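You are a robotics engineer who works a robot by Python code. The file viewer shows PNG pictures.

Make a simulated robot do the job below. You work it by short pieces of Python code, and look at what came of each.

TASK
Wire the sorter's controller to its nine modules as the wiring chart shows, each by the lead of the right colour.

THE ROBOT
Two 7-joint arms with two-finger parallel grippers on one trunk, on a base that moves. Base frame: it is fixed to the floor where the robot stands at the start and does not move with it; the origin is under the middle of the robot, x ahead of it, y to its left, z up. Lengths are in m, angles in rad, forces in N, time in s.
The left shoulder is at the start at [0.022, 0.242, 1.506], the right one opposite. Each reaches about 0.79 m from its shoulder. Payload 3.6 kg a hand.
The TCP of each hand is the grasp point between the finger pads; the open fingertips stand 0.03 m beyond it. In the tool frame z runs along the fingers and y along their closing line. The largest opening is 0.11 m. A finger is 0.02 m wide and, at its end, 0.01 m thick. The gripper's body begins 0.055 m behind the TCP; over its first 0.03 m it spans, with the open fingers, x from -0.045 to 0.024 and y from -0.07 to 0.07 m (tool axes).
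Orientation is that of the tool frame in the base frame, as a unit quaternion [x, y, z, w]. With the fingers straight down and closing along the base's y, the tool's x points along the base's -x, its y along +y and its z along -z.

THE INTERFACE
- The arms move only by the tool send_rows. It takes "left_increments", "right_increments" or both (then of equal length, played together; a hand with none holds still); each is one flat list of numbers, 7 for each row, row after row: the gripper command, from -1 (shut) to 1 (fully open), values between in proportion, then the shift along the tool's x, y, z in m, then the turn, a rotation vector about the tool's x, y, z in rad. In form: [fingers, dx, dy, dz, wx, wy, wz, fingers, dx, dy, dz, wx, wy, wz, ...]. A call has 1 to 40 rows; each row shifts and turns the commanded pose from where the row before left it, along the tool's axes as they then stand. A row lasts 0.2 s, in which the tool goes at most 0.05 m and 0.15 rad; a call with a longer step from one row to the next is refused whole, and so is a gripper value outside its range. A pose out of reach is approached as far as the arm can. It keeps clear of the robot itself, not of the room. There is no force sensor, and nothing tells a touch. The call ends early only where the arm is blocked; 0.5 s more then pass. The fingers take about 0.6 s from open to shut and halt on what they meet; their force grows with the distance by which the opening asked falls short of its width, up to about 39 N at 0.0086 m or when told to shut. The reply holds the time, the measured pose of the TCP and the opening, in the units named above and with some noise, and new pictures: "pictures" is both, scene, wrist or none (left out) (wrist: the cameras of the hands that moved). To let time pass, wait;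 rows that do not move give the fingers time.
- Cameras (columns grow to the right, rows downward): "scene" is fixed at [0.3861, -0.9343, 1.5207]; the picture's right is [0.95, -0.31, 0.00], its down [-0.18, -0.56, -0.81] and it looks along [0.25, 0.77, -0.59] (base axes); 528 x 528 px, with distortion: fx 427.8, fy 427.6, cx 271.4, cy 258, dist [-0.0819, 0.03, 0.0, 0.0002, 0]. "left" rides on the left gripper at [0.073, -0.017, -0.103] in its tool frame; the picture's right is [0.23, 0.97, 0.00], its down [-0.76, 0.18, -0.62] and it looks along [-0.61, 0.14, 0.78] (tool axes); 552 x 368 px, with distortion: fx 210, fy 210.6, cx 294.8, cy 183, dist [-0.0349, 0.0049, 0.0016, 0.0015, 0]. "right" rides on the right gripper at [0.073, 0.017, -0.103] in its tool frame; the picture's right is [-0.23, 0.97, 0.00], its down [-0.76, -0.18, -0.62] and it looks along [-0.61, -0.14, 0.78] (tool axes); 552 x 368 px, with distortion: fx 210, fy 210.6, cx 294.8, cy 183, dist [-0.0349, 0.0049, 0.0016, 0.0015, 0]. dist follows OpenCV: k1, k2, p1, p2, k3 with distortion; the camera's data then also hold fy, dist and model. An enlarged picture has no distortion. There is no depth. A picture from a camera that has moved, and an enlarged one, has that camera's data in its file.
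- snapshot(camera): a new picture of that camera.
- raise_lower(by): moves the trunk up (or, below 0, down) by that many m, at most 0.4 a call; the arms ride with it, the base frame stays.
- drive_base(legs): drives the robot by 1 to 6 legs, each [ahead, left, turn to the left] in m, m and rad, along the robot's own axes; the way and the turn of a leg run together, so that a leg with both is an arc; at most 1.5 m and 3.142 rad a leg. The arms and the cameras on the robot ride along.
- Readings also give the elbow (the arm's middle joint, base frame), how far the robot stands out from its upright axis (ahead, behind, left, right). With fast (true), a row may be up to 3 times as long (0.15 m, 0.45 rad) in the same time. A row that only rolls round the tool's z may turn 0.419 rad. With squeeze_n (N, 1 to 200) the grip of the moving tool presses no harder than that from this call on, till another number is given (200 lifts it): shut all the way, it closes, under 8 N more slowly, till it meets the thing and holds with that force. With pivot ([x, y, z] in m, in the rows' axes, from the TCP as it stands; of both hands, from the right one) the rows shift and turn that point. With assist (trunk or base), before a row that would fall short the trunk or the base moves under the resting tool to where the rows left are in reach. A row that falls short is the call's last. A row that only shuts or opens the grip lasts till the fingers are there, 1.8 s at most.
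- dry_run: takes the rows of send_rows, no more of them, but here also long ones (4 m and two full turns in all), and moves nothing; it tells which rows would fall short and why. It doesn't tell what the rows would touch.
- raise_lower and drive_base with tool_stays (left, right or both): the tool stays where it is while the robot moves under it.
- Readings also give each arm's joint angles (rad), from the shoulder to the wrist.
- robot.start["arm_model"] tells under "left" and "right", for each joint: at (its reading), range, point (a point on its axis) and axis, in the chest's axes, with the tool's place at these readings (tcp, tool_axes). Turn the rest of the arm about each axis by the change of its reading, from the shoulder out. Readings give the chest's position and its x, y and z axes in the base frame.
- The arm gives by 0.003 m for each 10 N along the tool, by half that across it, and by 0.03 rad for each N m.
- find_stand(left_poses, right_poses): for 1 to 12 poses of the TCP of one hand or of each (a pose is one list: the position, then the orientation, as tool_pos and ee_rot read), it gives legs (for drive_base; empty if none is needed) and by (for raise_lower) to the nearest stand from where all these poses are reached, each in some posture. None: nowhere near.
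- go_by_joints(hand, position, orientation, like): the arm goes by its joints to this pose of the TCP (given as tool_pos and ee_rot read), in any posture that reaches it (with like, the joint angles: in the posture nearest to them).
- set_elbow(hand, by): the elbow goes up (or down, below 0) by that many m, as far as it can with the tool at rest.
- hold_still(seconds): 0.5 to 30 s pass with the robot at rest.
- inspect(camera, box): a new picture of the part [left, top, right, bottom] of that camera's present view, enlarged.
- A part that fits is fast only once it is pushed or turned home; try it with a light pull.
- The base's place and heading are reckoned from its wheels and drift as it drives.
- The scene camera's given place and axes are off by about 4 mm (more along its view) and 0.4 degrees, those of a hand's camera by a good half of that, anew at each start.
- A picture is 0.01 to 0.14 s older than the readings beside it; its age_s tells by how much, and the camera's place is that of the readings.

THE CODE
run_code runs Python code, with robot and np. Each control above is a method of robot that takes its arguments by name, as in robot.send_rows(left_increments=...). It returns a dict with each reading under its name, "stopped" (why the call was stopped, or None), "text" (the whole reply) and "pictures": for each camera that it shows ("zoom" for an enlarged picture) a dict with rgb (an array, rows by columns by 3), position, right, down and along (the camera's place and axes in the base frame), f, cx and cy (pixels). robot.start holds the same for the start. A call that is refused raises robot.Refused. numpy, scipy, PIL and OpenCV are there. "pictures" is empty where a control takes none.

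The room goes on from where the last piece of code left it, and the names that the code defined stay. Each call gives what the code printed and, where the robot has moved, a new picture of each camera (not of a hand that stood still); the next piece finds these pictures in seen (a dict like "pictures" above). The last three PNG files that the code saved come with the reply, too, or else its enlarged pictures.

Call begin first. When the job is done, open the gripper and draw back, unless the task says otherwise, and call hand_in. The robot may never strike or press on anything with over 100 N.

Request:
begin()

```text
The code runs in /workdir/runs/start0.
clock: 0.0
left_tool_pos: [0.4122, 0.0203, 1.1228]
left_ee_rot: [0.0, 1.0, 0.001, 0.001]
left_width: 0.11
left_joint angles: [0.463, -0.15, -0.562, 1.457, 1.098, -2.48, 1.581]
left_elbow: [0.1812, 0.1785, 1.2446]
right_tool_pos: [0.3438, -0.4528, 1.1624]
right_ee_rot: [-0.001, 1.0, -0.001, 0.0]
right_width: 0.1097
right_joint angles: [0.319, 1.304, -0.609, 1.82, 1.738, -1.637, 0.894]
right_elbow: [0.0747, -0.5377, 1.422]
trunk travel left (down, up): [-0.619, 0.144]
robot x, y, heading: [0.0017, 0.0009, 0.006]
stands out: [0.461, 0.27, 0.302, 0.608]
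chest position: [0.0023, -0.0004, 1.5059]
chest axes: [[1.0, 0.0, -0.0054], [0.0, 1.0, 0.0002], [0.0054, -0.0002, 1.0]]
at 0 s; pictures: scene, right, left
```

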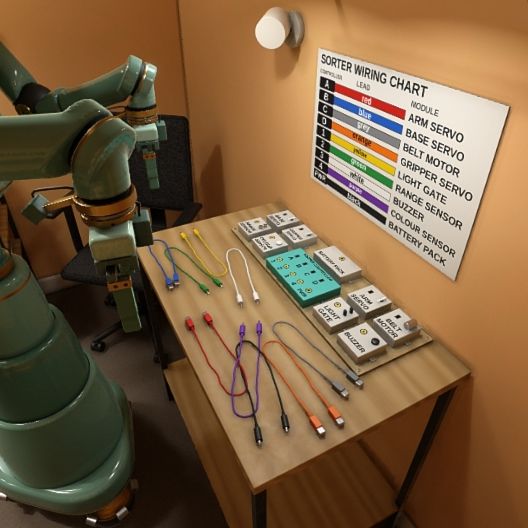

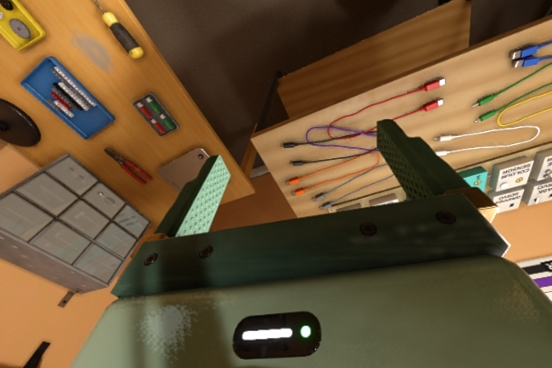

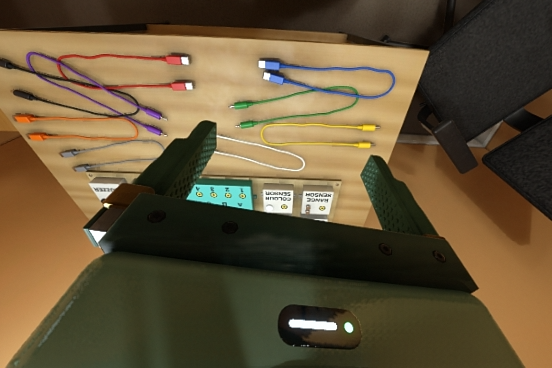

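```python
from PIL import Image
import cv2
print(robot.start.keys())
print(robot.start['arm_model'])
print({k:v for k,v in robot.start['pictures']['scene'].items() if k!='rgb'})
def save(p,name):
    Image.fromarray(p['rgb'] if isinstance(p,dict) else p).save(name)
r=robot.inspect(camera='scene',box=[300,40,520,290]); save(r['pictures']['zoom'],'chart.png')
print({k:v for k,v in r['pictures']['zoom'].items() if k!='rgb'}, r['pictures']['zoom']['rgb'].shape)
r=robot.inspect(camera='scene',box=[225,195,345,315]); save(r['pictures']['zoom'],'b1.png')
r=robot.inspect(camera='scene',box=[300,260,440,400]); save(r['pictures']['zoom'],'b2.png')
print(r['text'])
```

```text
dict_keys(['stopped', 'text', 'clock', 'left_tool_pos', 'left_ee_rot', 'left_width', 'left_joint angles', 'left_elbow', 'right_tool_pos', 'right_ee_rot', 'right_width', 'right_joint angles', 'right_elbow', 'trunk travel left (down, up)', 'robot x, y, heading', 'stands out', 'chest position', 'chest axes', 'pictures', 'arm_model'])
{'left': {'at': [0.46199, -0.1508, -0.56182, 1.45683, 1.09799, -2.47994, 1.58162], 'range': [[-1.15192, 2.96706], [-0.40143, 2.56563], [-2.56563, 2.56563], [0.03491, 2.51327], [-2.86234, 2.86234], [-2.86234, 2.86234], [-3.00197, 3.00197]], 'point': [[0.0195, 0.174, 0.0002], [0.0195, 0.2421, 0.0002], [0.0608, 0.228, -0.0826], [0.1781, 0.1798, -0.2628], [0.2592, 0.1274, -0.2581], [0.4095, 0.0216, -0.1904], [0.4098, 0.0216, -0.2454]], 'axis': [[0.0, -1.0, 0.0002], [0.895, 0.0001, 0.446], [-0.4409, 0.1504, 0.8849], [-0.5334, -0.8368, -0.1236], [-0.7673, 0.5402, -0.3455], [-0.8685, 0.0093, 0.4956], [-0.0053, 0.0001, 1.0]], 'slides': [False, False, False, False, False, False, False], 'tcp': [0.4105, 0.0216, -0.3804], 'tool_axes': [[-1.0, -0.0001, -0.0053], [-0.0001, 1.0, -0.0001], [0.0053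, -0.0001, -1.0]]}, 'right': {'at': [0.32009, 1.30289, -0.60964, 1.82038, 1.738, -1.63782, 0.89326], 'range': [[-1.15192, 2.96706], [-0.40143, 2.56563], [-2.56563, 2.56563], [0.03491, 2.51327], [-2.86234, 2.86234], [-2.86234, 2.86234], [-3.00197, 3.00197]], 'point': [[0.0195, -0.1733, 0.0003], [0.0195, -0.2414, 0.0003], [0.0273, -0.3316, -0.0232], [0.0733, -0.5378, -0.0858], [0.1656, -0.5285, -0.1128], [0.3423, -0.4531, -0.1511], [0.3426, -0.4532, -0.2061]], 'axis': [[0.0, -1.0, 0.0002], [-0.9491, -0.0001, -0.315], [0.0834, -0.9644, -0.251], [0.2944, -0.2168, 0.9308], [0.902, 0.385, -0.1956], [0.6784, -0.5422, -0.4957], [0.0054, -0.0015, -1.0]], 'slides': [False, False, False, False, False, False, False], 'tcp': [0.3433, -0.4534, -0.3411], 'tool_axes': [[-1.0, -0.002, -0.0054], [-0.002, 1.0, -0.0015], [0.0054, -0.0015, -1.0]]}}
{'position': array([ 0.3861, -0.9343,  1.5207]), 'right': array([ 0.9523, -0.3053,  0.    ]), 'down': array([-0.1797, -0.5604, -0.8085]), 'along': array([ 0.2468,  0.7699, -0.5885]), 'f': 427.8, 'cx': 271.4, 'cy': 258.0, 'fy': 427.6, 'dist': array([-0.0819,  0.03  ,  0.    ,  0.0002,  0.    ]), 'model': 'radial', 'age_s': 0.094}
{'position': array([ 0.3861, -0.9343,  1.5207]), 'right': array([ 0.9523, -0.3053,  0.    ]), 'down': array([-0.1797, -0.5604, -0.8085]), 'along': array([ 0.2468,  0.7699, -0.5885]), 'f': 868.6, 'cx': -28.1, 'cy': 461.3, 'age_s': 0.094} (528, 528, 3)
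3.68 times; it has an f, cx and cy of its own
at 0 s; pictures: chart.png, b1.png, b2.png
```

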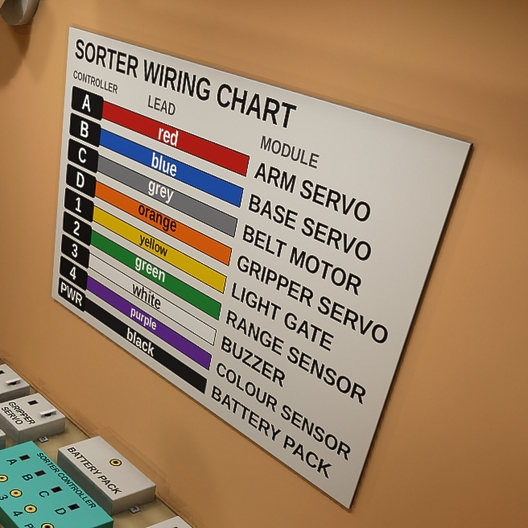

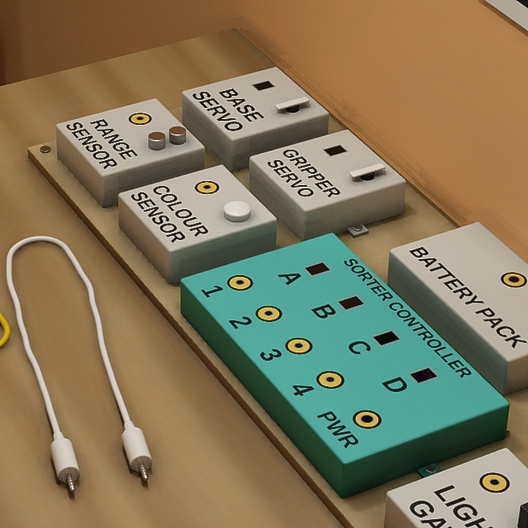

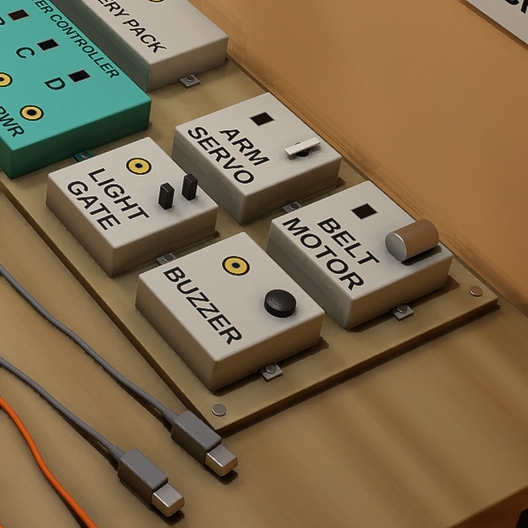

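```python
r=robot.inspect(camera='scene',box=[145,215,265,335]); save(r['pictures']['zoom'],'l1.png')
r=robot.inspect(camera='scene',box=[175,300,285,410]); save(r['pictures']['zoom'],'l2.png')
r=robot.inspect(camera='scene',box=[240,335,370,465]); save(r['pictures']['zoom'],'l3.png')
```

```text
at 0 s; pictures: l1.png, l2.png, l3.png
```

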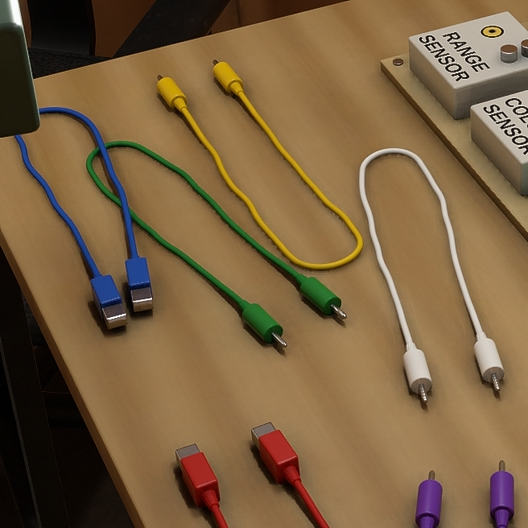

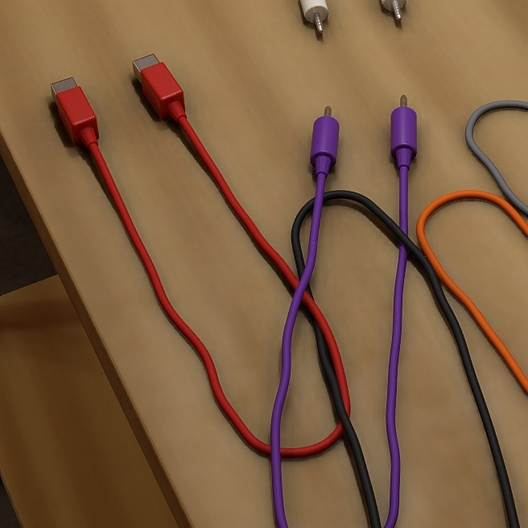

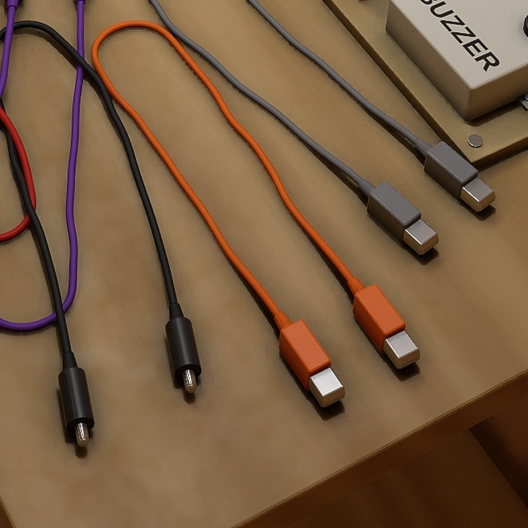

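```python
r=robot.inspect(camera='left',box=[0,30,210,190]); save(r['pictures']['zoom'],'l1.png')
print({k:v for k,v in r['pictures']['zoom'].items() if k!='rgb'}, r['pictures']['zoom']['rgb'].shape)
r=robot.inspect(camera='left',box=[210,40,410,220]); save(r['pictures']['zoom'],'l2.png')
r=robot.inspect(camera='left',box=[150,40,220,110]); save(r['pictures']['zoom'],'l3.png')
print(r['text'])
print({k:v for k,v in robot.start['pictures']['left'].items() if k!='rgb'})
print({k:v for k,v in robot.start['pictures']['right'].items() if k!='rgb'})
import time
```

```text
{'position': array([0.3385, 0.0037, 1.2269]), 'right': array([-2.278e-01,  9.737e-01, -3.000e-04]), 'down': array([0.7617, 0.1784, 0.6229]), 'along': array([ 0.6066,  0.1417, -0.7823]), 'f': 456.0, 'cx': 689.9, 'cy': 357.1, 'age_s': 0.045} (372, 552, 3)
5.00 times; it has an f, cx and cy of its own
{'position': array([0.3385, 0.0037, 1.2269]), 'right': array([-2.278e-01,  9.737e-01, -3.000e-04]), 'down': array([0.7617, 0.1784, 0.6229]), 'along': array([ 0.6066,  0.1417, -0.7823]), 'f': 210.0, 'cx': 294.8, 'cy': 183.0, 'fy': 210.6, 'dist': array([-0.0349,  0.0049,  0.0016,  0.0015,  0.    ]), 'model': 'radial', 'age_s': 0.045}
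{'position': array([ 0.2704, -0.4355,  1.2659]), 'right': array([ 0.2244,  0.9745, -0.0019]), 'down': array([ 0.7627, -0.1745,  0.6228]), 'along': array([ 0.6066, -0.1411, -0.7823]), 'f': 210.0, 'cx': 294.8, 'cy': 183.0, 'fy': 210.6, 'dist': array([-0.0349,  0.0049,  0.0016,  0.0015,  0.    ]), 'model': 'radial', 'age_s': 0.024}
at 0 s; pictures: l1.png, l2.png, l3.png
```

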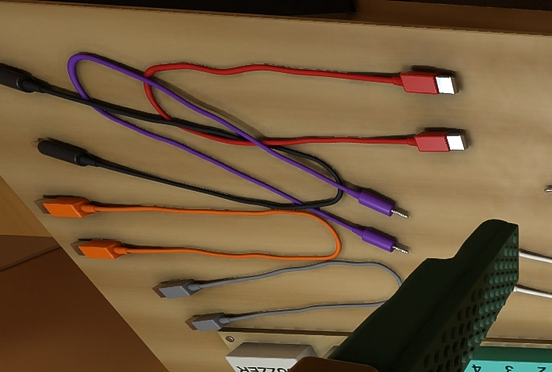

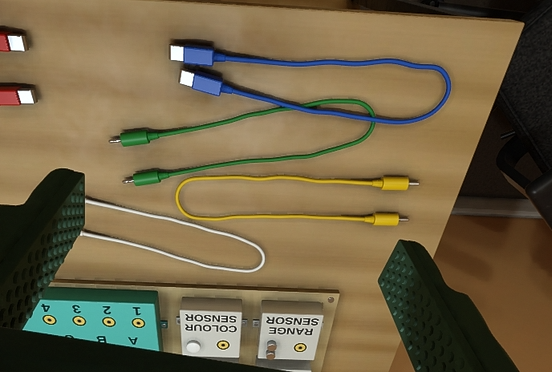

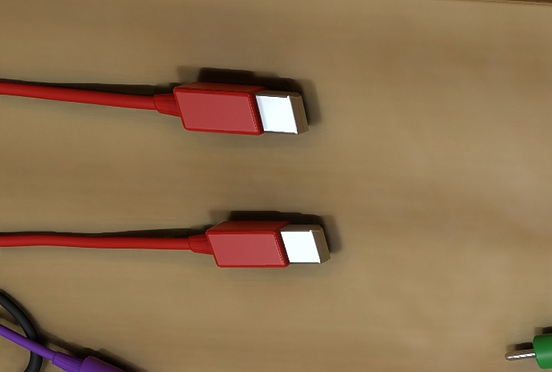

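```python
from scipy.spatial.transform import Rotation as Rot, Slerp
np.set_printoptions(precision=4,suppress=True,linewidth=150)
def ray(p,u,v):
    f=p['f']; fy=p.get('fy',f)
    if 'dist' in p and p['dist'] is not None:
        K=np.array([[f,0,p['cx']],[0,fy,p['cy']],[0,0,1.]])
        x,y=cv2.undistortPointsIter(np.array([[[u,v]]],float),K,np.array(p['dist'],float),None,None,(cv2.TERM_CRITERIA_COUNT,30,0))[0,0]
    else:
        x,y=(u-p['cx'])/f,(v-p['cy'])/fy
    d=np.array(p['along'])+x*np.array(p['right'])+y*np.array(p['down'])
    return np.array(p['position'],float),d/np.linalg.norm(d)
def proj(p,X):
    X=np.atleast_2d(X)-np.array(p['position'])
    c=np.stack([X@p['right'],X@p['down'],X@p['along']],1)
    f=p['f']; fy=p.get('fy',f)
    K=np.array([[f,0,p['cx']],[0,fy,p['cy']],[0,0,1.]])
    d=np.array(p['dist'],float) if 'dist' in p else np.zeros(5)
    uv=cv2.projectPoints(c,np.zeros(3),np.zeros(3),K,d)[0][:,0]
    return uv[0] if len(uv)==1 else uv
def onz(p,u,v,z):
    o,d=ray(p,u,v); return o+d*(z-o[2])/d[2]
def tri(rays):
    A=np.zeros((3,3));b=np.zeros(3)
    for o,d in rays:
        M=np.eye(3)-np.outer(d,d);A+=M;b+=M@o
    X=np.linalg.solve(A,b)
    return X,[round(float(np.linalg.norm(np.cross(X-o,d))),4) for o,d in rays]
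S=robot.start['pictures']
for nm,s,l in [('red1',(188,319),(189,60)),('red2',(206,314),(190,86)),('yel1',(183,235),(368,128)),('yel2',(196,232),(363,145)),('sock1',(279,260),(237,196))]:
    print(nm,tri([ray(S['scene'],*s),ray(S['left'],*l)]))
print(tri([ray(S['scene'],253,491),ray(S['right'],251,137)]))
```

```text
red1 (array([ 0.4289, -0.1685,  0.8031]), [0.0078, 0.0078])
red2 (array([ 0.4729, -0.1677,  0.8071]), [0.0077, 0.0077])
yel1 (array([0.4708, 0.1896, 0.8162]), [0.009, 0.009])
yel2 (array([0.5108, 0.1962, 0.8153]), [0.0083, 0.0083])
sock1 (array([ 0.6941, -0.0572,  0.846 ]), [0.0085, 0.0085])
(array([ 0.4672, -0.5979,  0.7866]), [0.0078, 0.0078])
at 0 s; pictures: none, as the robot has not moved
```

```python
P=S['scene']
for nm,uv,z in [('tbl near R',(253,491),.795),('tbl far R',(472,372),.795),('tbl far L',(281,201),.795),('tbl near L',(134,240),.795),
  ('board nR',(358,376),.80),('board fR',(433,340),.80),('board nL',(231,228),.80),('s1',(279,260),.84),('pwr',(309,291),.84),('A',(297,256),.84),('D',(321,281),.84),('batt',(342,259),.84),('base',(285,214),.84),('belt',(397,316),.84),('buzz',(363,331),.84),('range',(257,222),.84)]:
    print(nm,onz(P,*uv,z))
def Rzx(z,x):
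    z=np.array(z,float);z/=np.linalg.norm(z);x=np.array(x,float);x=x-z*(x@z);x/=np.linalg.norm(x)
    return np.stack([x,np.cross(z,x),z],1)
def q(R): return Rot.from_matrix(R).as_quat().tolist()
Ri=Rzx([1,0,-1],[-1,0,-1])
for y in (0.15,-0.1,-0.35):
    ps=[[0.78,y,0.88]+q(Ri),[0.68,y,0.88]+q(Ri)]
    print(y,'L',robot.find_stand(left_poses=ps)['text'])
    print(y,'R',robot.find_stand(right_poses=ps)['text'])
```

```text
tbl near R [ 0.4592 -0.6055  0.795 ]
tbl far R [ 0.9731 -0.5119  0.795 ]
tbl far L [0.8273 0.3309 0.795 ]
tbl near L [0.3153 0.2346 0.795 ]
board nR [ 0.7327 -0.4459  0.8   ]
board fR [ 0.9434 -0.4086  0.8   ]
board nL [0.6157 0.2017 0.8   ]
s1 [ 0.6882 -0.0587  0.84  ]
pwr [ 0.7173 -0.2026  0.84  ]
A [ 0.7407 -0.0562  0.84  ]
D [ 0.7605 -0.1758  0.84  ]
batt [ 0.8517 -0.1064  0.84  ]
base [0.7844 0.1677 0.84  ]
belt [ 0.877  -0.3473  0.84  ]
buzz [ 0.7801 -0.3654  0.84  ]
range [0.6868 0.148  0.84  ]
0.15 L legs: [[0.075, 0.0, 0.0]]
by: -0.4
0.15 R legs: [[0.075, 0.075, 0.0], [0.0, 0.0, 0.262]]
by: -0.5
-0.1 L legs: [[0.075, -0.075, 0.0], [0.0, 0.0, -0.262]]
by: -0.4
-0.1 R legs: [[0.075, 0.075, 0.0]]
by: -0.4
-0.35 L legs: [[0.15, -0.3, 0.0]]
by: -0.5
-0.35 R legs: []
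by: -0.6
at 0 s; pictures: scene
```

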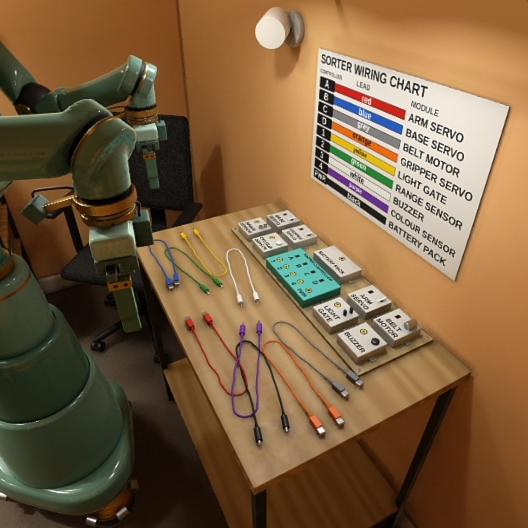

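```python
L=[]
for i in range(6):
    t0=time.time(); r=robot.snapshot(camera='left'); 
    L.append(r)
print(r.keys()); print(r['text'], time.time()-t0)
for r in L: print(r['pictures']['left']['position'], r['pictures']['left']['along'])
t0=time.time()
for i in range(4):
    r=robot.hold_still(seconds=0.5); print(r['left_tool_pos'],r['left_ee_rot'],r['right_tool_pos'],r['left_joint angles'],r['chest position'],r['robot x, y, heading'],time.time()-t0)
r=robot.inspect(camera='scene',box=[10,170,190,350]); save(r['pictures']['zoom'],'l1.png')
r=robot.inspect(camera='scene',box=[0,330,200,528]); save(r['pictures']['zoom'],'l2.png')
r=robot.inspect(camera='scene',box=[290,245,330,290]); save(r['pictures']['zoom'],'l3.png')
```

```text
dict_keys(['stopped', 'text', 'taken', 'pictures'])
taken 0.7779128551483154
[0.3385 0.0037 1.2269] [ 0.6066  0.1417 -0.7823]
[0.3385 0.0037 1.2269] [ 0.6066  0.1417 -0.7823]
[0.3385 0.0037 1.2269] [ 0.6066  0.1417 -0.7823]
[0.3385 0.0037 1.2269] [ 0.6066  0.1417 -0.7823]
[0.3385 0.0037 1.2269] [ 0.6066  0.1417 -0.7823]
[0.3385 0.0037 1.2269] [ 0.6066  0.1417 -0.7823]
[0.4122, 0.0204, 1.1227] [0.0, 1.0, 0.001, 0.001] [0.3439, -0.4528, 1.1624] [0.463, -0.15, -0.562, 1.457, 1.098, -2.48, 1.581] [0.0023, -0.0004, 1.5059] [0.0017, 0.0009, 0.006] 0.4001126289367676
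[0.4122, 0.0203, 1.1228] [0.0, 1.0, 0.001, 0.001] [0.3438, -0.4528, 1.1624] [0.463, -0.15, -0.562, 1.457, 1.098, -2.48, 1.581] [0.0023, -0.0005, 1.5059] [0.0017, 0.0009, 0.006] 0.815281867980957
[0.4122, 0.0203, 1.1228] [0.0, 1.0, 0.001, 0.001] [0.3438, -0.4528, 1.1624] [0.463, -0.15, -0.562, 1.457, 1.098, -2.48, 1.581] [0.0023, -0.0005, 1.5059] [0.0017, 0.0009, 0.006] 1.1887362003326416
[0.4122, 0.0203, 1.1228] [0.0, 1.0, 0.001, 0.001] [0.3438, -0.4528, 1.1624] [0.463, -0.15, -0.562, 1.457, 1.098, -2.48, 1.581] [0.0023, -0.0005, 1.5059] [0.0017, 0.0009, 0.006] 1.7102437019348145
at 2 s; pictures: scene, l1.png, l2.png, l3.png
```

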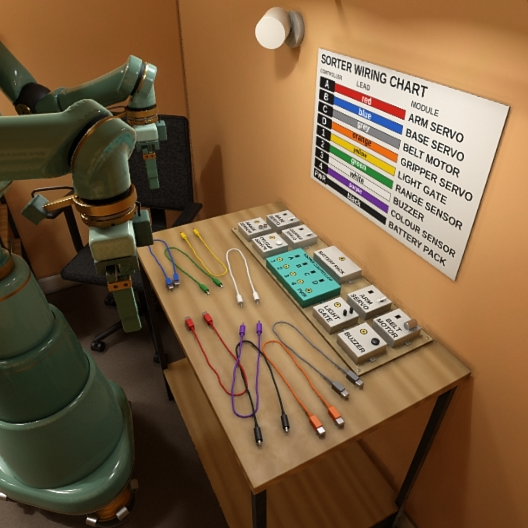

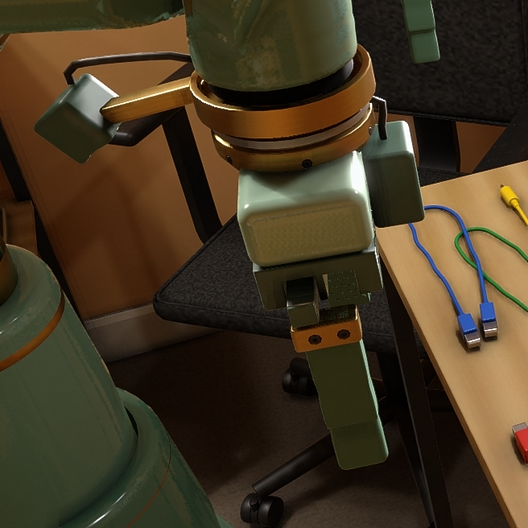

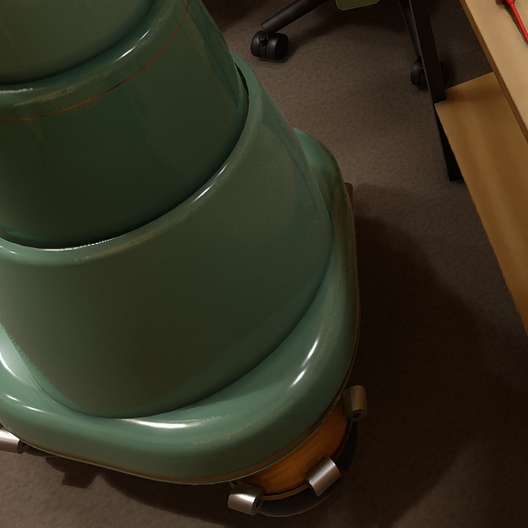

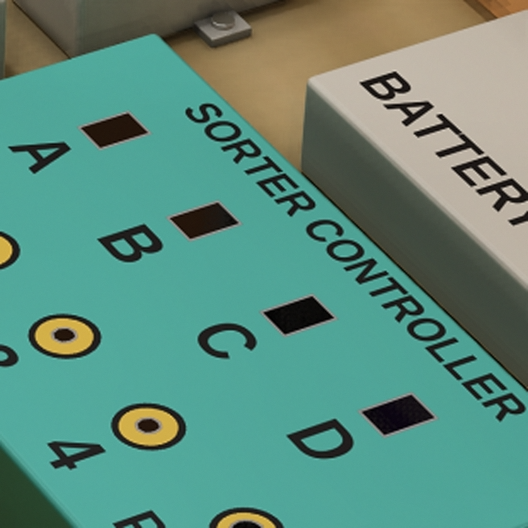

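```python
AM=robot.start['arm_model']
ST={}
def upd(r):
    for k,v in r.items():
        if k not in('pictures','text'): ST[k]=v
    return r
upd(robot.hold_still(seconds=0.5))
def pose(h): return np.array(ST[h+'_tool_pos']),Rot.from_quat(ST[h+'_ee_rot']).as_matrix()
GR={'left':1.0,'right':1.0}
def gcmd(w): return float(np.clip(w/0.11*2-1,-1,1))
def mkrows(p0,R0,way,g,step=0.03,ang=0.12):
    rows=[];p,R=p0.copy(),R0.copy()
    for (p1,R1) in way:
        p1=np.array(p1,float); pa,Ra=p.copy(),R.copy()
        rv=Rot.from_matrix(Ra.T@R1).as_rotvec()
        n=max(1,int(np.ceil(max(np.linalg.norm(p1-pa)/step,np.linalg.norm(rv)/ang))))
        for i in range(1,n+1):
            pn=pa+(p1-pa)*i/n; Rn=Ra@Rot.from_rotvec(rv*i/n).as_matrix()
            rows.append([g]+(R.T@(pn-p)).tolist()+Rot.from_matrix(R.T@Rn).as_rotvec().tolist()); p,R=pn,Rn
    return rows
def send(h,rows,**kw):
    for i in range(0,len(rows),40):
        r=upd(robot.send_rows(**{h+'_increments':[float(x) for row in rows[i:i+40] for x in row]},**kw))
        if r['stopped']: print('STOPPED',r['stopped']); break
    return r
def err(h,p,R):
    pm,Rm=pose(h); return (pm-np.array(p))*1000, np.degrees(Rot.from_matrix(Rm@R.T).as_rotvec())
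def move(h,p,R=None,g=None,via=[],step=0.03,ang=0.12,**kw):
    p0,R0=pose(h)
    if R is None: R=R0
    if g is not None: GR[h]=g
    r=send(h,mkrows(p0,R0,list(via)+[(p,R)],GR[h],step,ang),**kw)
    return r
def dry(h,way):
    p0,R0=pose(h); rows=mkrows(p0,R0,way,GR[h],0.1,0.3)
    return robot.dry_run(**{h+'_increments':[float(x) for row in rows for x in row]})['text']
def fk(h,qj):
    m=AM[h]; T=np.eye(4); pts=[];axs=[]
    for i in range(7):
        a=np.array(m['axis'][i]);a=a/np.linalg.norm(a);pt=np.array(m['point'][i])
        pts.append(T[:3,:3]@pt+T[:3,3]);axs.append(T[:3,:3]@a)
        Ti=np.eye(4);Ti[:3,:3]=Rot.from_rotvec(a*(qj[i]-m['at'][i])).as_matrix();Ti[:3,3]=pt-Ti[:3,:3]@pt
        T=T@Ti
    return T[:3,:3]@np.array(m['tcp'])+T[:3,3],T[:3,:3]@np.array(m['tool_axes']).T,np.array(pts),np.array(axs)
for nm,uv in [('front wheel R',(112,518)),('b',(137,480)),('c',(133,402)),('d',(120,380))]:
    print(nm,onz(P,*uv,0.05),onz(P,*uv,0.15))
R1=Rzx([0,0,-1],[-1,0,0])
print(dry('left',[([0.46,-0.08,1.0],R1)]))
print(dry('left',[([0.42,0.0,0.98],R1)]))
```

```text
front wheel R [ 0.0718 -0.2187  0.05  ] [ 0.0932 -0.2674  0.15  ]
b [ 0.16   -0.1134  0.05  ] [ 0.1754 -0.1692  0.15  ]
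c [0.1682 0.2185 0.05  ] [0.183  0.1401 0.15  ]
d [0.1217 0.3474 0.05  ] [0.1397 0.2602 0.15  ]
left hand would fall short: row 2 (row 2: the arm is stretched; short by 0.031 m and 0.0 rad; the last pose is in reach with the trunk moved by -0.15 m; with assist the robot looks for a place from which the rows are in reach)
every row is in reach
at 3 s; pictures: scene
```

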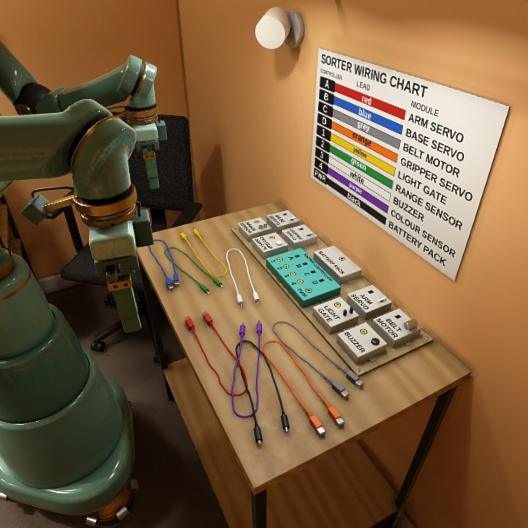

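```python
def skew(a): return np.array([[0,-a[2],a[1]],[a[2],0,-a[0]],[-a[1],a[0],0]])
MD={}
for h in('left','right'):
    m=AM[h];A=np.array(m['axis']);A/=np.linalg.norm(A,axis=1)[:,None]
    MD[h]=dict(A=A,P=np.array(m['point']),K=[skew(a) for a in A],K2=[skew(a)@skew(a) for a in A],at=np.array(m['at']),lo=np.array(m['range'])[:,0],hi=np.array(m['range'])[:,1],tcp=np.array(m['tcp']),R=np.array(m['tool_axes']).T)
def fk(h,qj):
    m=MD[h];R=np.eye(3);t=np.zeros(3);pts=np.zeros((7,3));axs=np.zeros((7,3));d=qj-m['at'];s=np.sin(d);c=1-np.cos(d)
    for i in range(7):
        pts[i]=R@m['P'][i]+t;axs[i]=R@m['A'][i]
        R=R@(np.eye(3)+s[i]*m['K'][i]+c[i]*m['K2'][i]); t=pts[i]-R@m['P'][i]
    return R@m['tcp']+t,R@m['R'],pts,axs
def ik(h,p,R,q0,it=60,mg=0.08):
    m=MD[h];qj=np.array(q0,float)
    for k in range(it):
        pc,Rc,pts,axs=fk(h,qj)
        e=np.r_[p-pc,0.3*cv2.Rodrigues(R@Rc.T)[0][:,0]]
        if np.linalg.norm(e)<2e-4: return qj,True
        J=np.vstack([np.cross(axs,pc-pts).T,0.3*axs.T])
        w=np.ones(7)
        for _ in range(2):
            dq=w*(J.T@np.linalg.solve((J*w)@J.T+1e-4*np.eye(6),e))
            bad=((qj<=m['lo']+mg+1e-6)&(dq<0))|((qj>=m['hi']-mg-1e-6)&(dq>0))
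            if not bad.any():break
            w[bad]=0
        dq*=min(1,0.4/max(1e-9,np.abs(dq).max()))
        qj=np.clip(qj+dq,m['lo']+mg,m['hi']-mg)
    return qj,False
rng=np.random.default_rng(0)
def iks(h,p,R,n=12):
    m=MD[h];out=[]
    for i in range(n):
        q0=rng.uniform(m['lo'],m['hi']); q0[:4]=np.array([0.6,0.7,-0.6,1.3])+rng.normal(0,0.4,4)
        qj,ok=ik(h,p,R,q0)
        if ok: out.append(qj)
    return out
UP=np.array([0,0,1.])
def hv(deg): return np.array([np.cos(np.radians(deg)),np.sin(np.radians(deg)),0])
def Rpick(adeg,th=45):
    a=hv(adeg);t=np.radians(th); return Rzx(a*np.sin(t)-UP*np.cos(t),a*np.cos(t)+UP*np.sin(t))
def Rins(hdeg,th=45):
    hh=hv(hdeg);t=np.radians(th); return Rzx(hh*np.cos(t)-UP*np.sin(t),-UP*np.cos(t)-hh*np.sin(t))
socks={'s1':(0.669,-0.174),'pwr':(0.669,-0.32),'A':(.72,-.18),'D':(.72,-.3),'batt':(.82,-.25),'base':(.8,.033),'grip':(.8,-.06),'arm':(.8,-.40),'belt':(.806,-.49),'range':(.7,.03),'buzz':(.707,-.49)}
picks={'red':(.41,-.24,90),'purple':(.54,-.3,65),'black':(.55,-.6,-90),'grey':(.66,-.57,-80),'white':(.56,-.2,-95),'green':(.48,-.08,-80),'blue':(.39,-.05,-90),'yellow':(.5,.1,90),'back':(.45,-.25,180)}
t0=time.time()
for u0,zc in[(0.13,1.2),(0.13,1.3)]:
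  ch=np.array([u0,-0.24,zc]);print(u0,zc)
  for h in('left','right'):
    print(h,{k:len(iks(h,np.array([*v,0.87])-Rins(0)[:,2]*.02-ch,Rins(0),6)) for k,v in socks.items()})
    print(h,{k:len(iks(h,np.array([*v[:2],0.806])-Rpick(v[2])[:,2]*.02-ch,Rpick(v[2]),6)) for k,v in picks.items()})
print(time.time()-t0)
```

```text
0.13 1.2
left {'s1': 2, 'pwr': 5, 'A': 4, 'D': 6, 'batt': 0, 'base': 3, 'grip': 4, 'arm': 0, 'belt': 0, 'range': 1, 'buzz': 0}
left {'red': 0, 'purple': 0, 'black': 0, 'grey': 0, 'white': 5, 'green': 5, 'blue': 2, 'yellow': 4, 'back': 3}
right {'s1': 3, 'pwr': 6, 'A': 3, 'D': 3, 'batt': 4, 'base': 0, 'grip': 0, 'arm': 5, 'belt': 5, 'range': 0, 'buzz': 4}
right {'red': 4, 'purple': 5, 'black': 4, 'grey': 4, 'white': 0, 'green': 0, 'blue': 0, 'yellow': 0, 'back': 3}
0.13 1.3
left {'s1': 3, 'pwr': 5, 'A': 3, 'D': 5, 'batt': 0, 'base': 4, 'grip': 4, 'arm': 0, 'belt': 0, 'range': 2, 'buzz': 0}
left {'red': 0, 'purple': 0, 'black': 0, 'grey': 0, 'white': 4, 'green': 6, 'blue': 5, 'yellow': 4, 'back': 0}
right {'s1': 3, 'pwr': 3, 'A': 5, 'D': 5, 'batt': 0, 'base': 0, 'grip': 0, 'arm': 2, 'belt': 4, 'range': 0, 'buzz': 2}
right {'red': 3, 'purple': 3, 'black': 5, 'grey': 4, 'white': 0, 'green': 0, 'blue': 0, 'yellow': 0, 'back': 0}
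8.705243825912476
at 3 s; pictures: none, as the robot has not moved
```

```python
for uv in[(110,0),(255,185),(200,115),(70,155),(150,225)]:
    print(uv,onz(S['right'],*uv,0.8),onz(S['right'],*uv,0.9))
for uv in[(280,75),(470,0)]:
    print('shelf',uv,onz(S['right'],*uv,0.2),onz(S['right'],*uv,0.3))
print('shelf',onz(P,163,363,0.2),onz(P,163,363,0.3))
r=robot.inspect(camera='right',box=[0,0,300,300]); save(r['pictures']['zoom'],'l1.png')
```

```text
(110, 0) [ 0.1661 -0.7411  0.8   ] [ 0.1885 -0.6755  0.9   ]
(255, 185) [ 0.6133 -0.6323  0.8   ] [ 0.5397 -0.5901  0.9   ]
(200, 115) [ 0.3905 -0.6861  0.8   ] [ 0.3647 -0.6323  0.9   ]
(70, 155) [ 0.4039 -1.0826  0.8   ] [ 0.3752 -0.9437  0.9   ]
(150, 225) [ 0.6994 -1.0487  0.8   ] [ 0.6073 -0.9171  0.9   ]
shelf (280, 75) [ 0.4581 -0.5516  0.2   ] [ 0.4405 -0.5407  0.3   ]
shelf (470, 0) [0.3548 0.247  0.2   ] [0.3468 0.183  0.3   ]
shelf [0.3166 0.2525 0.2   ] [0.3218 0.1626 0.3   ]
at 3 s; pictures: l1.png
```

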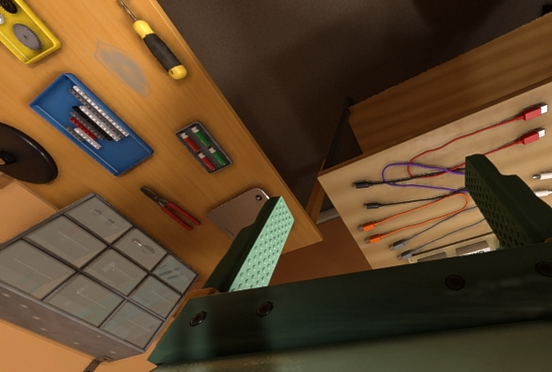

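```python
print(dry('left',[([0.40,0.20,1.22],R1)]));print(dry('right',[([0.40,-0.25,1.22],R1)]))
r=move('left',[0.40,0.20,1.22],R1);print(err('left',[0.40,0.20,1.22],R1))
r=move('right',[0.40,-0.25,1.22],R1);print(err('right',[0.40,-0.25,1.22],R1));print(r['text'])
```

```text
every row is in reach
every row is in reach
(array([-1.4,  1.2,  0.2]), array([-0.3438, -0.1146, -0.2292]))
(array([ 1.3,  2.2, -1.5]), array([-0.1146,  0.1146,  0.1146]))
clock: 6.7
left_tool_pos: [0.3982, 0.2001, 1.2206]
left_ee_rot: [0.001, 1.0, -0.001, 0.0]
left_width: 0.11
left_joint angles: [0.761, 0.637, -0.829, 1.927, 1.979, -2.471, 1.906]
left_elbow: [0.2169, 0.4085, 1.3306]
right_tool_pos: [0.4013, -0.2478, 1.2185]
right_ee_rot: [-0.001, 1.0, -0.001, -0.001]
right_width: 0.1097
right_joint angles: [0.836, 0.819, -0.932, 1.923, 1.92, -2.22, 1.688]
right_elbow: [0.2039, -0.452, 1.3654]
right joints allow a turn about the tool's z of: [1.396, -4.887]
trunk travel left (down, up): [-0.619, 0.144]
robot x, y, heading: [0.0017, 0.0009, 0.006]
stands out: [0.456, 0.27, 0.485, 0.531]
chest position: [0.0016, 0.0008, 1.5057]
chest axes: [[1.0, 0.0, -0.0053], [0.0, 1.0, 0.0004], [0.0053, -0.0004, 1.0]]
at 7 s; pictures: scene, right, left
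```

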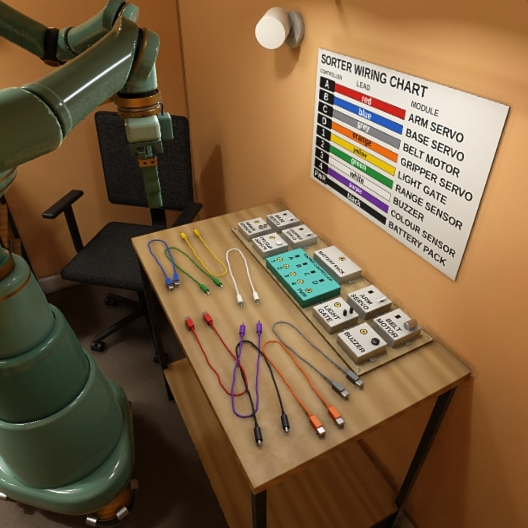

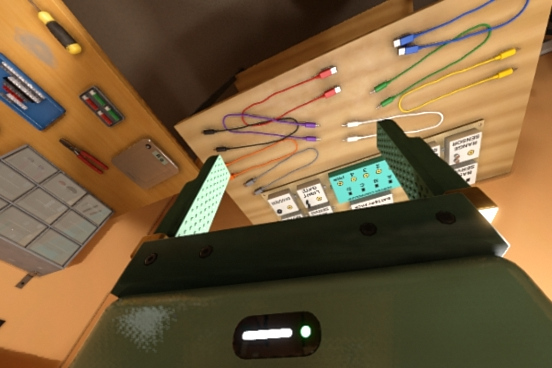

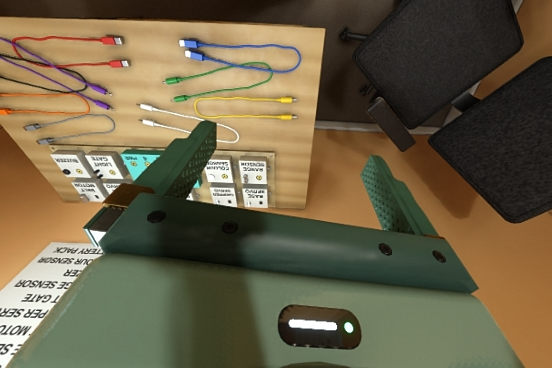

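```python
r=upd(robot.drive_base(legs=[[0.09,-0.22,0],[0,0,0.163],[0.05,0,0]]));print(r['text'])
r=upd(robot.raise_lower(by=-0.15));print(r['stopped'])
r=upd(robot.raise_lower(by=-0.13,tool_stays='both'));print(r['text'])
```

```text
clock: 9.8
left_tool_pos: [0.5033, 0.0475, 1.2209]
left_ee_rot: [-0.074, 0.997, -0.001, -0.002]
left_width: 0.11
left_joint angles: [0.763, 0.637, -0.829, 1.925, 1.979, -2.471, 1.906]
left_elbow: [0.2881, 0.2257, 1.3279]
right_tool_pos: [0.5731, -0.3943, 1.2187]
right_ee_rot: [-0.076, 0.997, 0.0, -0.002]
right_width: 0.1097
right_joint angles: [0.836, 0.817, -0.93, 1.922, 1.918, -2.218, 1.684]
right_elbow: [0.4079, -0.6313, 1.3615]
trunk travel left (down, up): [-0.619, 0.144]
robot x, y, heading: [0.1367, -0.2098, 0.152]
stands out: [0.458, 0.324, 0.486, 0.53]
chest position: [0.142, -0.2095, 1.5042]
chest axes: [[0.9885, 0.1509, -0.007], [-0.1509, 0.9885, 0.0002], [0.007, 0.0009, 1.0]]
None
clock: 14.7
left_tool_pos: [0.501, 0.0465, 1.0715]
left_ee_rot: [-0.074, 0.997, -0.002, -0.001]
left_width: 0.11
left_joint angles: [1.656, 0.876, -1.412, 2.129, 2.344, -2.093, 1.965]
left_elbow: [0.3472, 0.2904, 1.2213]
right_tool_pos: [0.5702, -0.3954, 1.0699]
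right_ee_rot: [-0.077, 0.997, -0.001, 0.0]
right_width: 0.1097
right_joint angles: [1.592, 1.007, -1.34, 2.129, 2.351, -2.143, 1.859]
right_elbow: [0.4581, -0.659, 1.2156]
trunk travel left (down, up): [-0.339, 0.424]
robot x, y, heading: [0.1367, -0.2098, 0.152]
stands out: [0.457, 0.324, 0.529, 0.558]
chest position: [0.1761, -0.2052, 1.2277]
chest axes: [[0.9822, 0.1499, -0.1134], [-0.1509, 0.9885, 0.0], [0.1121, 0.0171, 0.9935]]
at 15 s; pictures: scene, right, left
```

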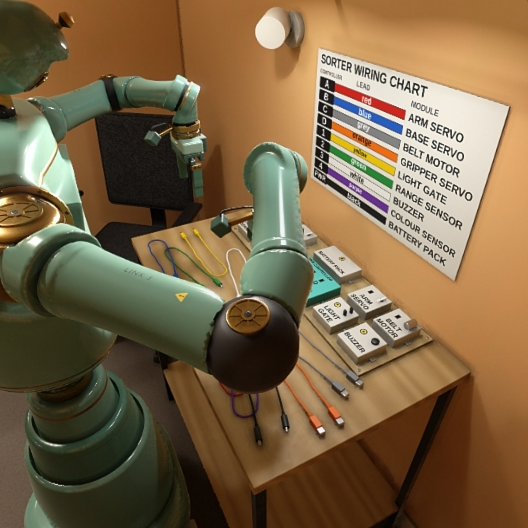

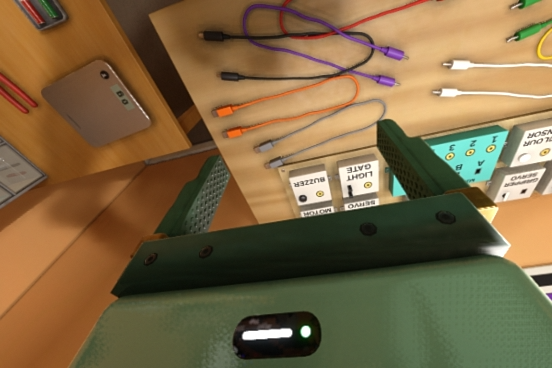

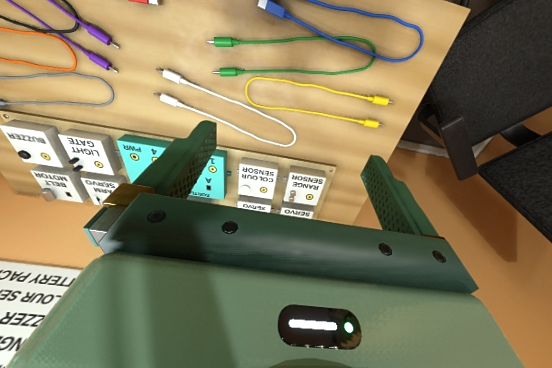

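```python
TY=9.7
def T(u,v,z): return hv(TY)*u+hv(TY+90)*v+UP*z
def toT(p): p=np.asarray(p); return np.stack([p@hv(TY),p@hv(TY+90),p[...,2]],-1)
def Rtool(hdeg,tilt,roll=0):
    # fingers down, leaning by tilt toward heading hdeg (table frame); camera on the back side when roll=0
    return Rins(hdeg+TY,90-tilt)@Rot.from_rotvec([0,0,np.radians(roll)]).as_matrix()
def go(h,p,R,via=[],**kw):
    t=dry(h,list(via)+[(p,R)])
    if 'every row' not in t: print('NOT MOVED',t); return None
    r=move(h,p,R,via=via,**kw); e=err(h,p,R); print(h,'at',toT(pose(h)[0]),'err',e[0].round(1),e[1].round(2),'q',ST[h+'_joint angles']); return r
go('right',T(0.52,-0.55,1.05),Rtool(0,10))
go('left',T(0.62,-0.22,0.98),Rtool(0,10))
r=robot.inspect(camera='left',box=[170,20,410,200]); save(r['pictures']['zoom'],'l1.png')
```

```text
right at [ 0.5205 -0.55    1.0463] err [ 0.5  0.1 -3.7] [ 0.08 -0.01 -0.02] q [1.401, 1.196, -1.211, 2.14, 2.033, -1.95, 1.532]
left at [ 0.6206 -0.2203  0.9806] err [ 0.6 -0.2  0.6] [ 0.07  0.34 -0.25] q [1.459, 0.216, -1.443, 1.463, 1.798, -1.909, 1.85]
at 18 s; pictures: scene, right, left, l1.png
```

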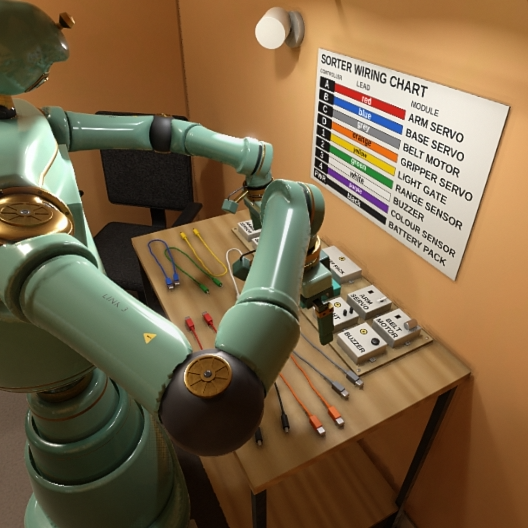

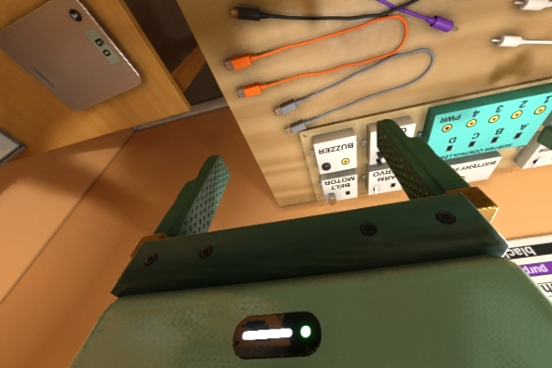

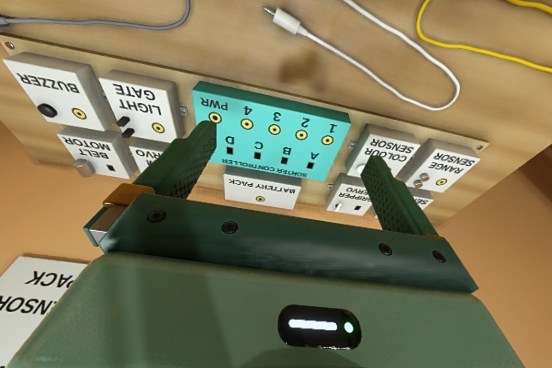

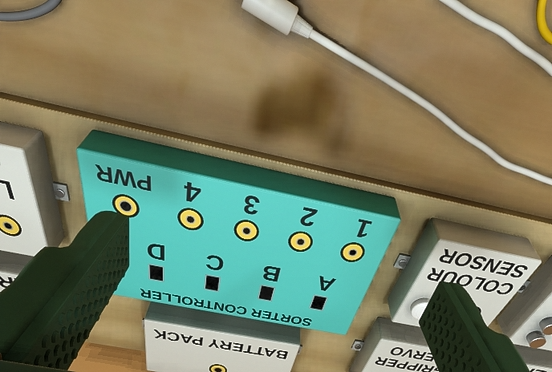

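```python
CAL={c:(np.zeros(3),np.zeros(3)) for c in('left','right','scene')}  # shift and turn in the camera's own axes
def camR(p): 
    M=np.stack([p['right'],p['down'],p['along']],1); U,_,Vt=np.linalg.svd(M); return U@Vt
def fix(p,cam):
    p=dict(p)
    if 'raw' not in p: p['raw']=(np.array(p['position'],float),camR(p))
    t,w=CAL[cam];o,Rc=p['raw'];R2=Rc@Rot.from_rotvec(w).as_matrix()
    p.update(position=o+Rc@t,right=R2[:,0],down=R2[:,1],along=R2[:,2],cam=cam);return p
def snap(cam): return fix(robot.snapshot(camera=cam)['pictures'][cam],cam)
def zoomat(cam,X,mag=6,p=None):
    p=p or snap(cam); u,v=proj(p,X); H,W=p['rgb'].shape[:2]
    if not(0<u<W and 0<v<H): return None
    w,h=W/mag/2,H/mag/2; u=np.clip(u,w,W-w);v=np.clip(v,h,H-h)
    return fix(robot.inspect(camera=cam,box=[int(round(x)) for x in(u-w,v-h,u+w,v+h)])['pictures']['zoom'],cam)
def rect(p,c,hu,hvv=None,res=1e-4):
    # top view, table u up the picture, v to the left
    hvv=hvv or hu; nu,nv=int(hu/res),int(hvv/res)
    a,b=np.meshgrid(np.arange(nv,-nv-1,-1)*res,np.arange(nu,-nu-1,-1)*res)
    X=np.asarray(c)+a[...,None]*hv(TY+90)+b[...,None]*hv(TY)
    Y=X-p['position'];zc=Y@p['along'];x=(Y@p['right'])/zc;y=(Y@p['down'])/zc
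    if 'dist' in p:
        k1,k2,p1,p2,k3=p['dist'];r2=x*x+y*y;s=1+k1*r2+k2*r2*r2
        x,y=x*s+2*p1*x*y+p2*(r2+2*x*x),y*s+p1*(r2+2*y*y)+2*p2*x*y
    im=cv2.remap(p['rgb'],(x*p['f']+p['cx']).astype(np.float32),(y*p.get('fy',p['f'])+p['cy']).astype(np.float32),cv2.INTER_CUBIC)
    return im,X
pl=fix(seen['left'],'left');pr=fix(seen['right'],'right')
SK={}
for k,uv in {'PWR':(215,117),'4':(247,124),'3':(274,129),'2':(301,134),'1':(328,140),'D':(230,152),'C':(257,156),'B':(284,160),'A':(310,165),'batt':(260,198),'grip':(357,208),'range':(441,181),'light':(158,127),'buzz':(78,113),'belt':(110,167)}.items():
    SK[k]=onz(pl,*uv,0.84);print(k,toT(SK[k]))
ims=[]
for k in['1','3','PWR','A','C','range','grip','buzz']:
    z=zoomat('left',SK[k],6,pl); ims.append(rect(z,SK[k],0.012)[0])
save(np.vstack([np.hstack(ims[:4]),np.hstack(ims[4:])]),'l1.png')
print(tri([ray(pl,78,113),ray(pr,345,161)]),tri([ray(pl,215,117),ray(pr,447,128)]))
```

```text
PWR [ 0.689  -0.3114  0.84  ]
4 [ 0.6897 -0.2716  0.84  ]
3 [ 0.6888 -0.2371  0.84  ]
2 [ 0.6878 -0.2017  0.84  ]
1 [ 0.6882 -0.1647  0.84  ]
D [ 0.742 -0.293  0.84 ]
C [ 0.7399 -0.2543  0.84  ]
B [ 0.7377 -0.2149  0.84  ]
A [ 0.7377 -0.1754  0.84  ]
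batt [ 0.838  -0.2402  0.84  ]
grip [ 0.82   -0.0618  0.84  ]
range [0.7177 0.0336 0.84  ]
light [ 0.7218 -0.3874  0.84  ]
buzz [ 0.7234 -0.4878  0.84  ]
belt [ 0.822  -0.4872  0.84  ]
(array([ 0.7945, -0.359 ,  0.8392]), [0.0012, 0.0012]) (array([ 0.7314, -0.1908,  0.8396]), [0.0004, 0.0004])
at 18 s; pictures: l1.png
```

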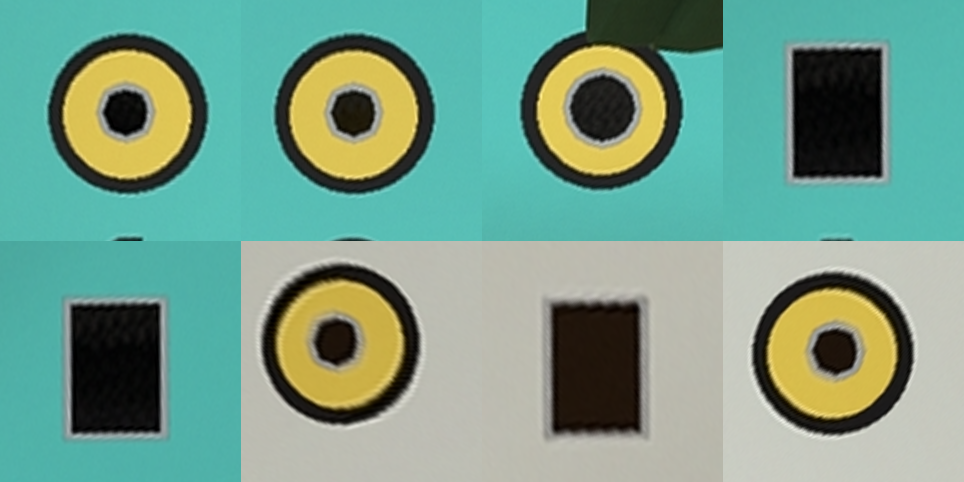

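```python
SK['colour']=T(0.72,-0.065,0.84);SK['base']=T(0.82,0.037,0.84);SK['arm']=T(0.821,-0.388,0.84)
ROUND=['1','2','3','4','PWR','batt','range','colour','light','buzz'];SQ=['A','B','C','D','base','grip','arm','belt']
from scipy import ndimage as ndi
def det_round(p,c,half=0.016):
    im,X=rect(p,c,half);f=im.astype(float)
    y=(np.minimum(f[...,0],f[...,1]*1.15)-f[...,2])
    mx=np.percentile(y,95)
    if mx<35: return None
    lab,n=ndi.label(y>mx*0.5)
    if n==0: return None
    k=1+np.argmax(ndi.sum(lab>0,lab,range(1,n+1)));m=ndi.binary_fill_holes(lab==k)
    cs=max(cv2.findContours(m.astype(np.uint8),cv2.RETR_EXTERNAL,cv2.CHAIN_APPROX_NONE)[0],key=len)[:,0].astype(float)
    if len(cs)<200: return None
    (cx,cy),(a,b),an=cv2.fitEllipse(cs.astype(np.float32))
    rr=np.linalg.norm(cs-[cx,cy],axis=1)
    if not(118<a<142 and 118<b<142) or rr.std()>2.2: return None
    n=im.shape[0]//2
    return np.asarray(c)+(n-cx)*1e-4*hv(TY+90)+(n-cy)*1e-4*hv(TY)
def det_sq(p,c,half=0.016):
    im,X=rect(p,c,half);g=im.astype(float)[...,1]
    bg=np.percentile(g,70);lab,n=ndi.label(g<bg*0.5);best=None
    for k in range(1,n+1):
        m=ndi.binary_fill_holes(lab==k);A=m.sum()
        if not 9000<A<14500: continue
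        ys,xs=np.nonzero(m);(cx,cy),(a,b),an=cv2.minAreaRect(np.stack([xs,ys],1).astype(np.float32))
        if A/(a*b)<0.88 or not(80<min(a,b)<104 and 120<max(a,b)<146): continue
        nn=im.shape[0]//2
        return np.asarray(c)+(nn-xs.mean())*1e-4*hv(TY+90)+(nn-ys.mean())*1e-4*hv(TY)
    return None
def sight(cam,keys=None,half=0.016,mag=6):
    p=snap(cam);out={}
    for k in keys or SK:
        d=SK[k]-p['position']
        if d@p['along']<0.05: continue
        u,v=proj(p,SK[k])
        if cam!='scene' and not(8<u<544 and 8<v<250): continue
        z=zoomat(cam,SK[k],mag,p)
        if z is None: continue
        X=(det_round if k in ROUND else det_sq)(z,SK[k],half)
        if X is not None:
            Y=X-z['position'];zc=Y@z['along']
            out[k]=dict(k=k,cam=cam,raw=z['raw'],xy=np.array([Y@z['right']/zc,Y@z['down']/zc]),X=X)
    return out
OBS=[]
def collect(cam):
    o=sight(cam);OBS.append(list(o.values()));print(cam,list(o))
t0=time.time()
collect('left');collect('right');collect('scene')
for p_,R_ in[(T(0.66,-0.10,0.96),Rtool(0,20)),(T(0.70,-0.02,0.97),Rtool(0,5,30)),(T(0.66,-0.2,0.95),Rtool(0,40)),(T(0.68,-0.2,0.97),Rtool(-50,20))]:
    if go('left',p_,R_): upd(robot.hold_still(seconds=0.5));collect('left')
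print(time.time()-t0)
```

```text
left ['PWR', '4', '3', '2', '1', 'D', 'C', 'B', 'A', 'batt', 'grip', 'range', 'light', 'buzz', 'belt']
right ['PWR', '4', '3', '2', '1', 'D', 'C', 'B', 'A', 'buzz', 'belt', 'arm']
scene []
left at [ 0.6602 -0.1     0.9579] err [ 0.2  0.1 -2.1] [-0.04 -0.59  0.07] q [1.342, 0.548, -1.367, 1.653, 1.497, -1.735, 1.634]
left ['PWR', '4', '3', '2', '1', 'D', 'C', 'B', 'A', 'grip', 'range', 'light', 'colour', 'arm']
left at [ 0.696  -0.0201  0.9716] err [-4.  -0.7  1.6] [-0.46  0.66  0.34] q [1.412, 0.539, -1.29, 1.241, 1.868, -1.894, 0.77]
left ['PWR', '4', '3', '2', '1', 'D', 'grip', 'range', 'light', 'buzz', 'belt', 'colour', 'base']
left at [ 0.6618 -0.2014  0.9514] err [ 2.  -1.1  1.4] [ 0.17 -0.38 -0.  ] q [1.239, 0.309, -1.415, 1.663, 1.0, -1.747, 1.89]
left ['PWR', '4', '3', '2', '1', 'D', 'C', 'B', 'A', 'batt', 'grip', 'range', 'light', 'belt', 'colour', 'base', 'arm']
left at [ 0.6783 -0.1983  0.9676] err [-2.   1.4 -2.4] [ 0.1  -0.04 -0.09] q [1.372, 0.33, -1.325, 1.36, 1.658, -1.543, 0.581]
left ['PWR', '4', '3', '2', '1', 'D', 'C', 'B', 'A', 'batt', 'grip', 'light', 'belt', 'arm']
111.58686923980713
at 27 s; pictures: scene, left, 192_zoom.png, 193_zoom.png, 194_zoom.png
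```

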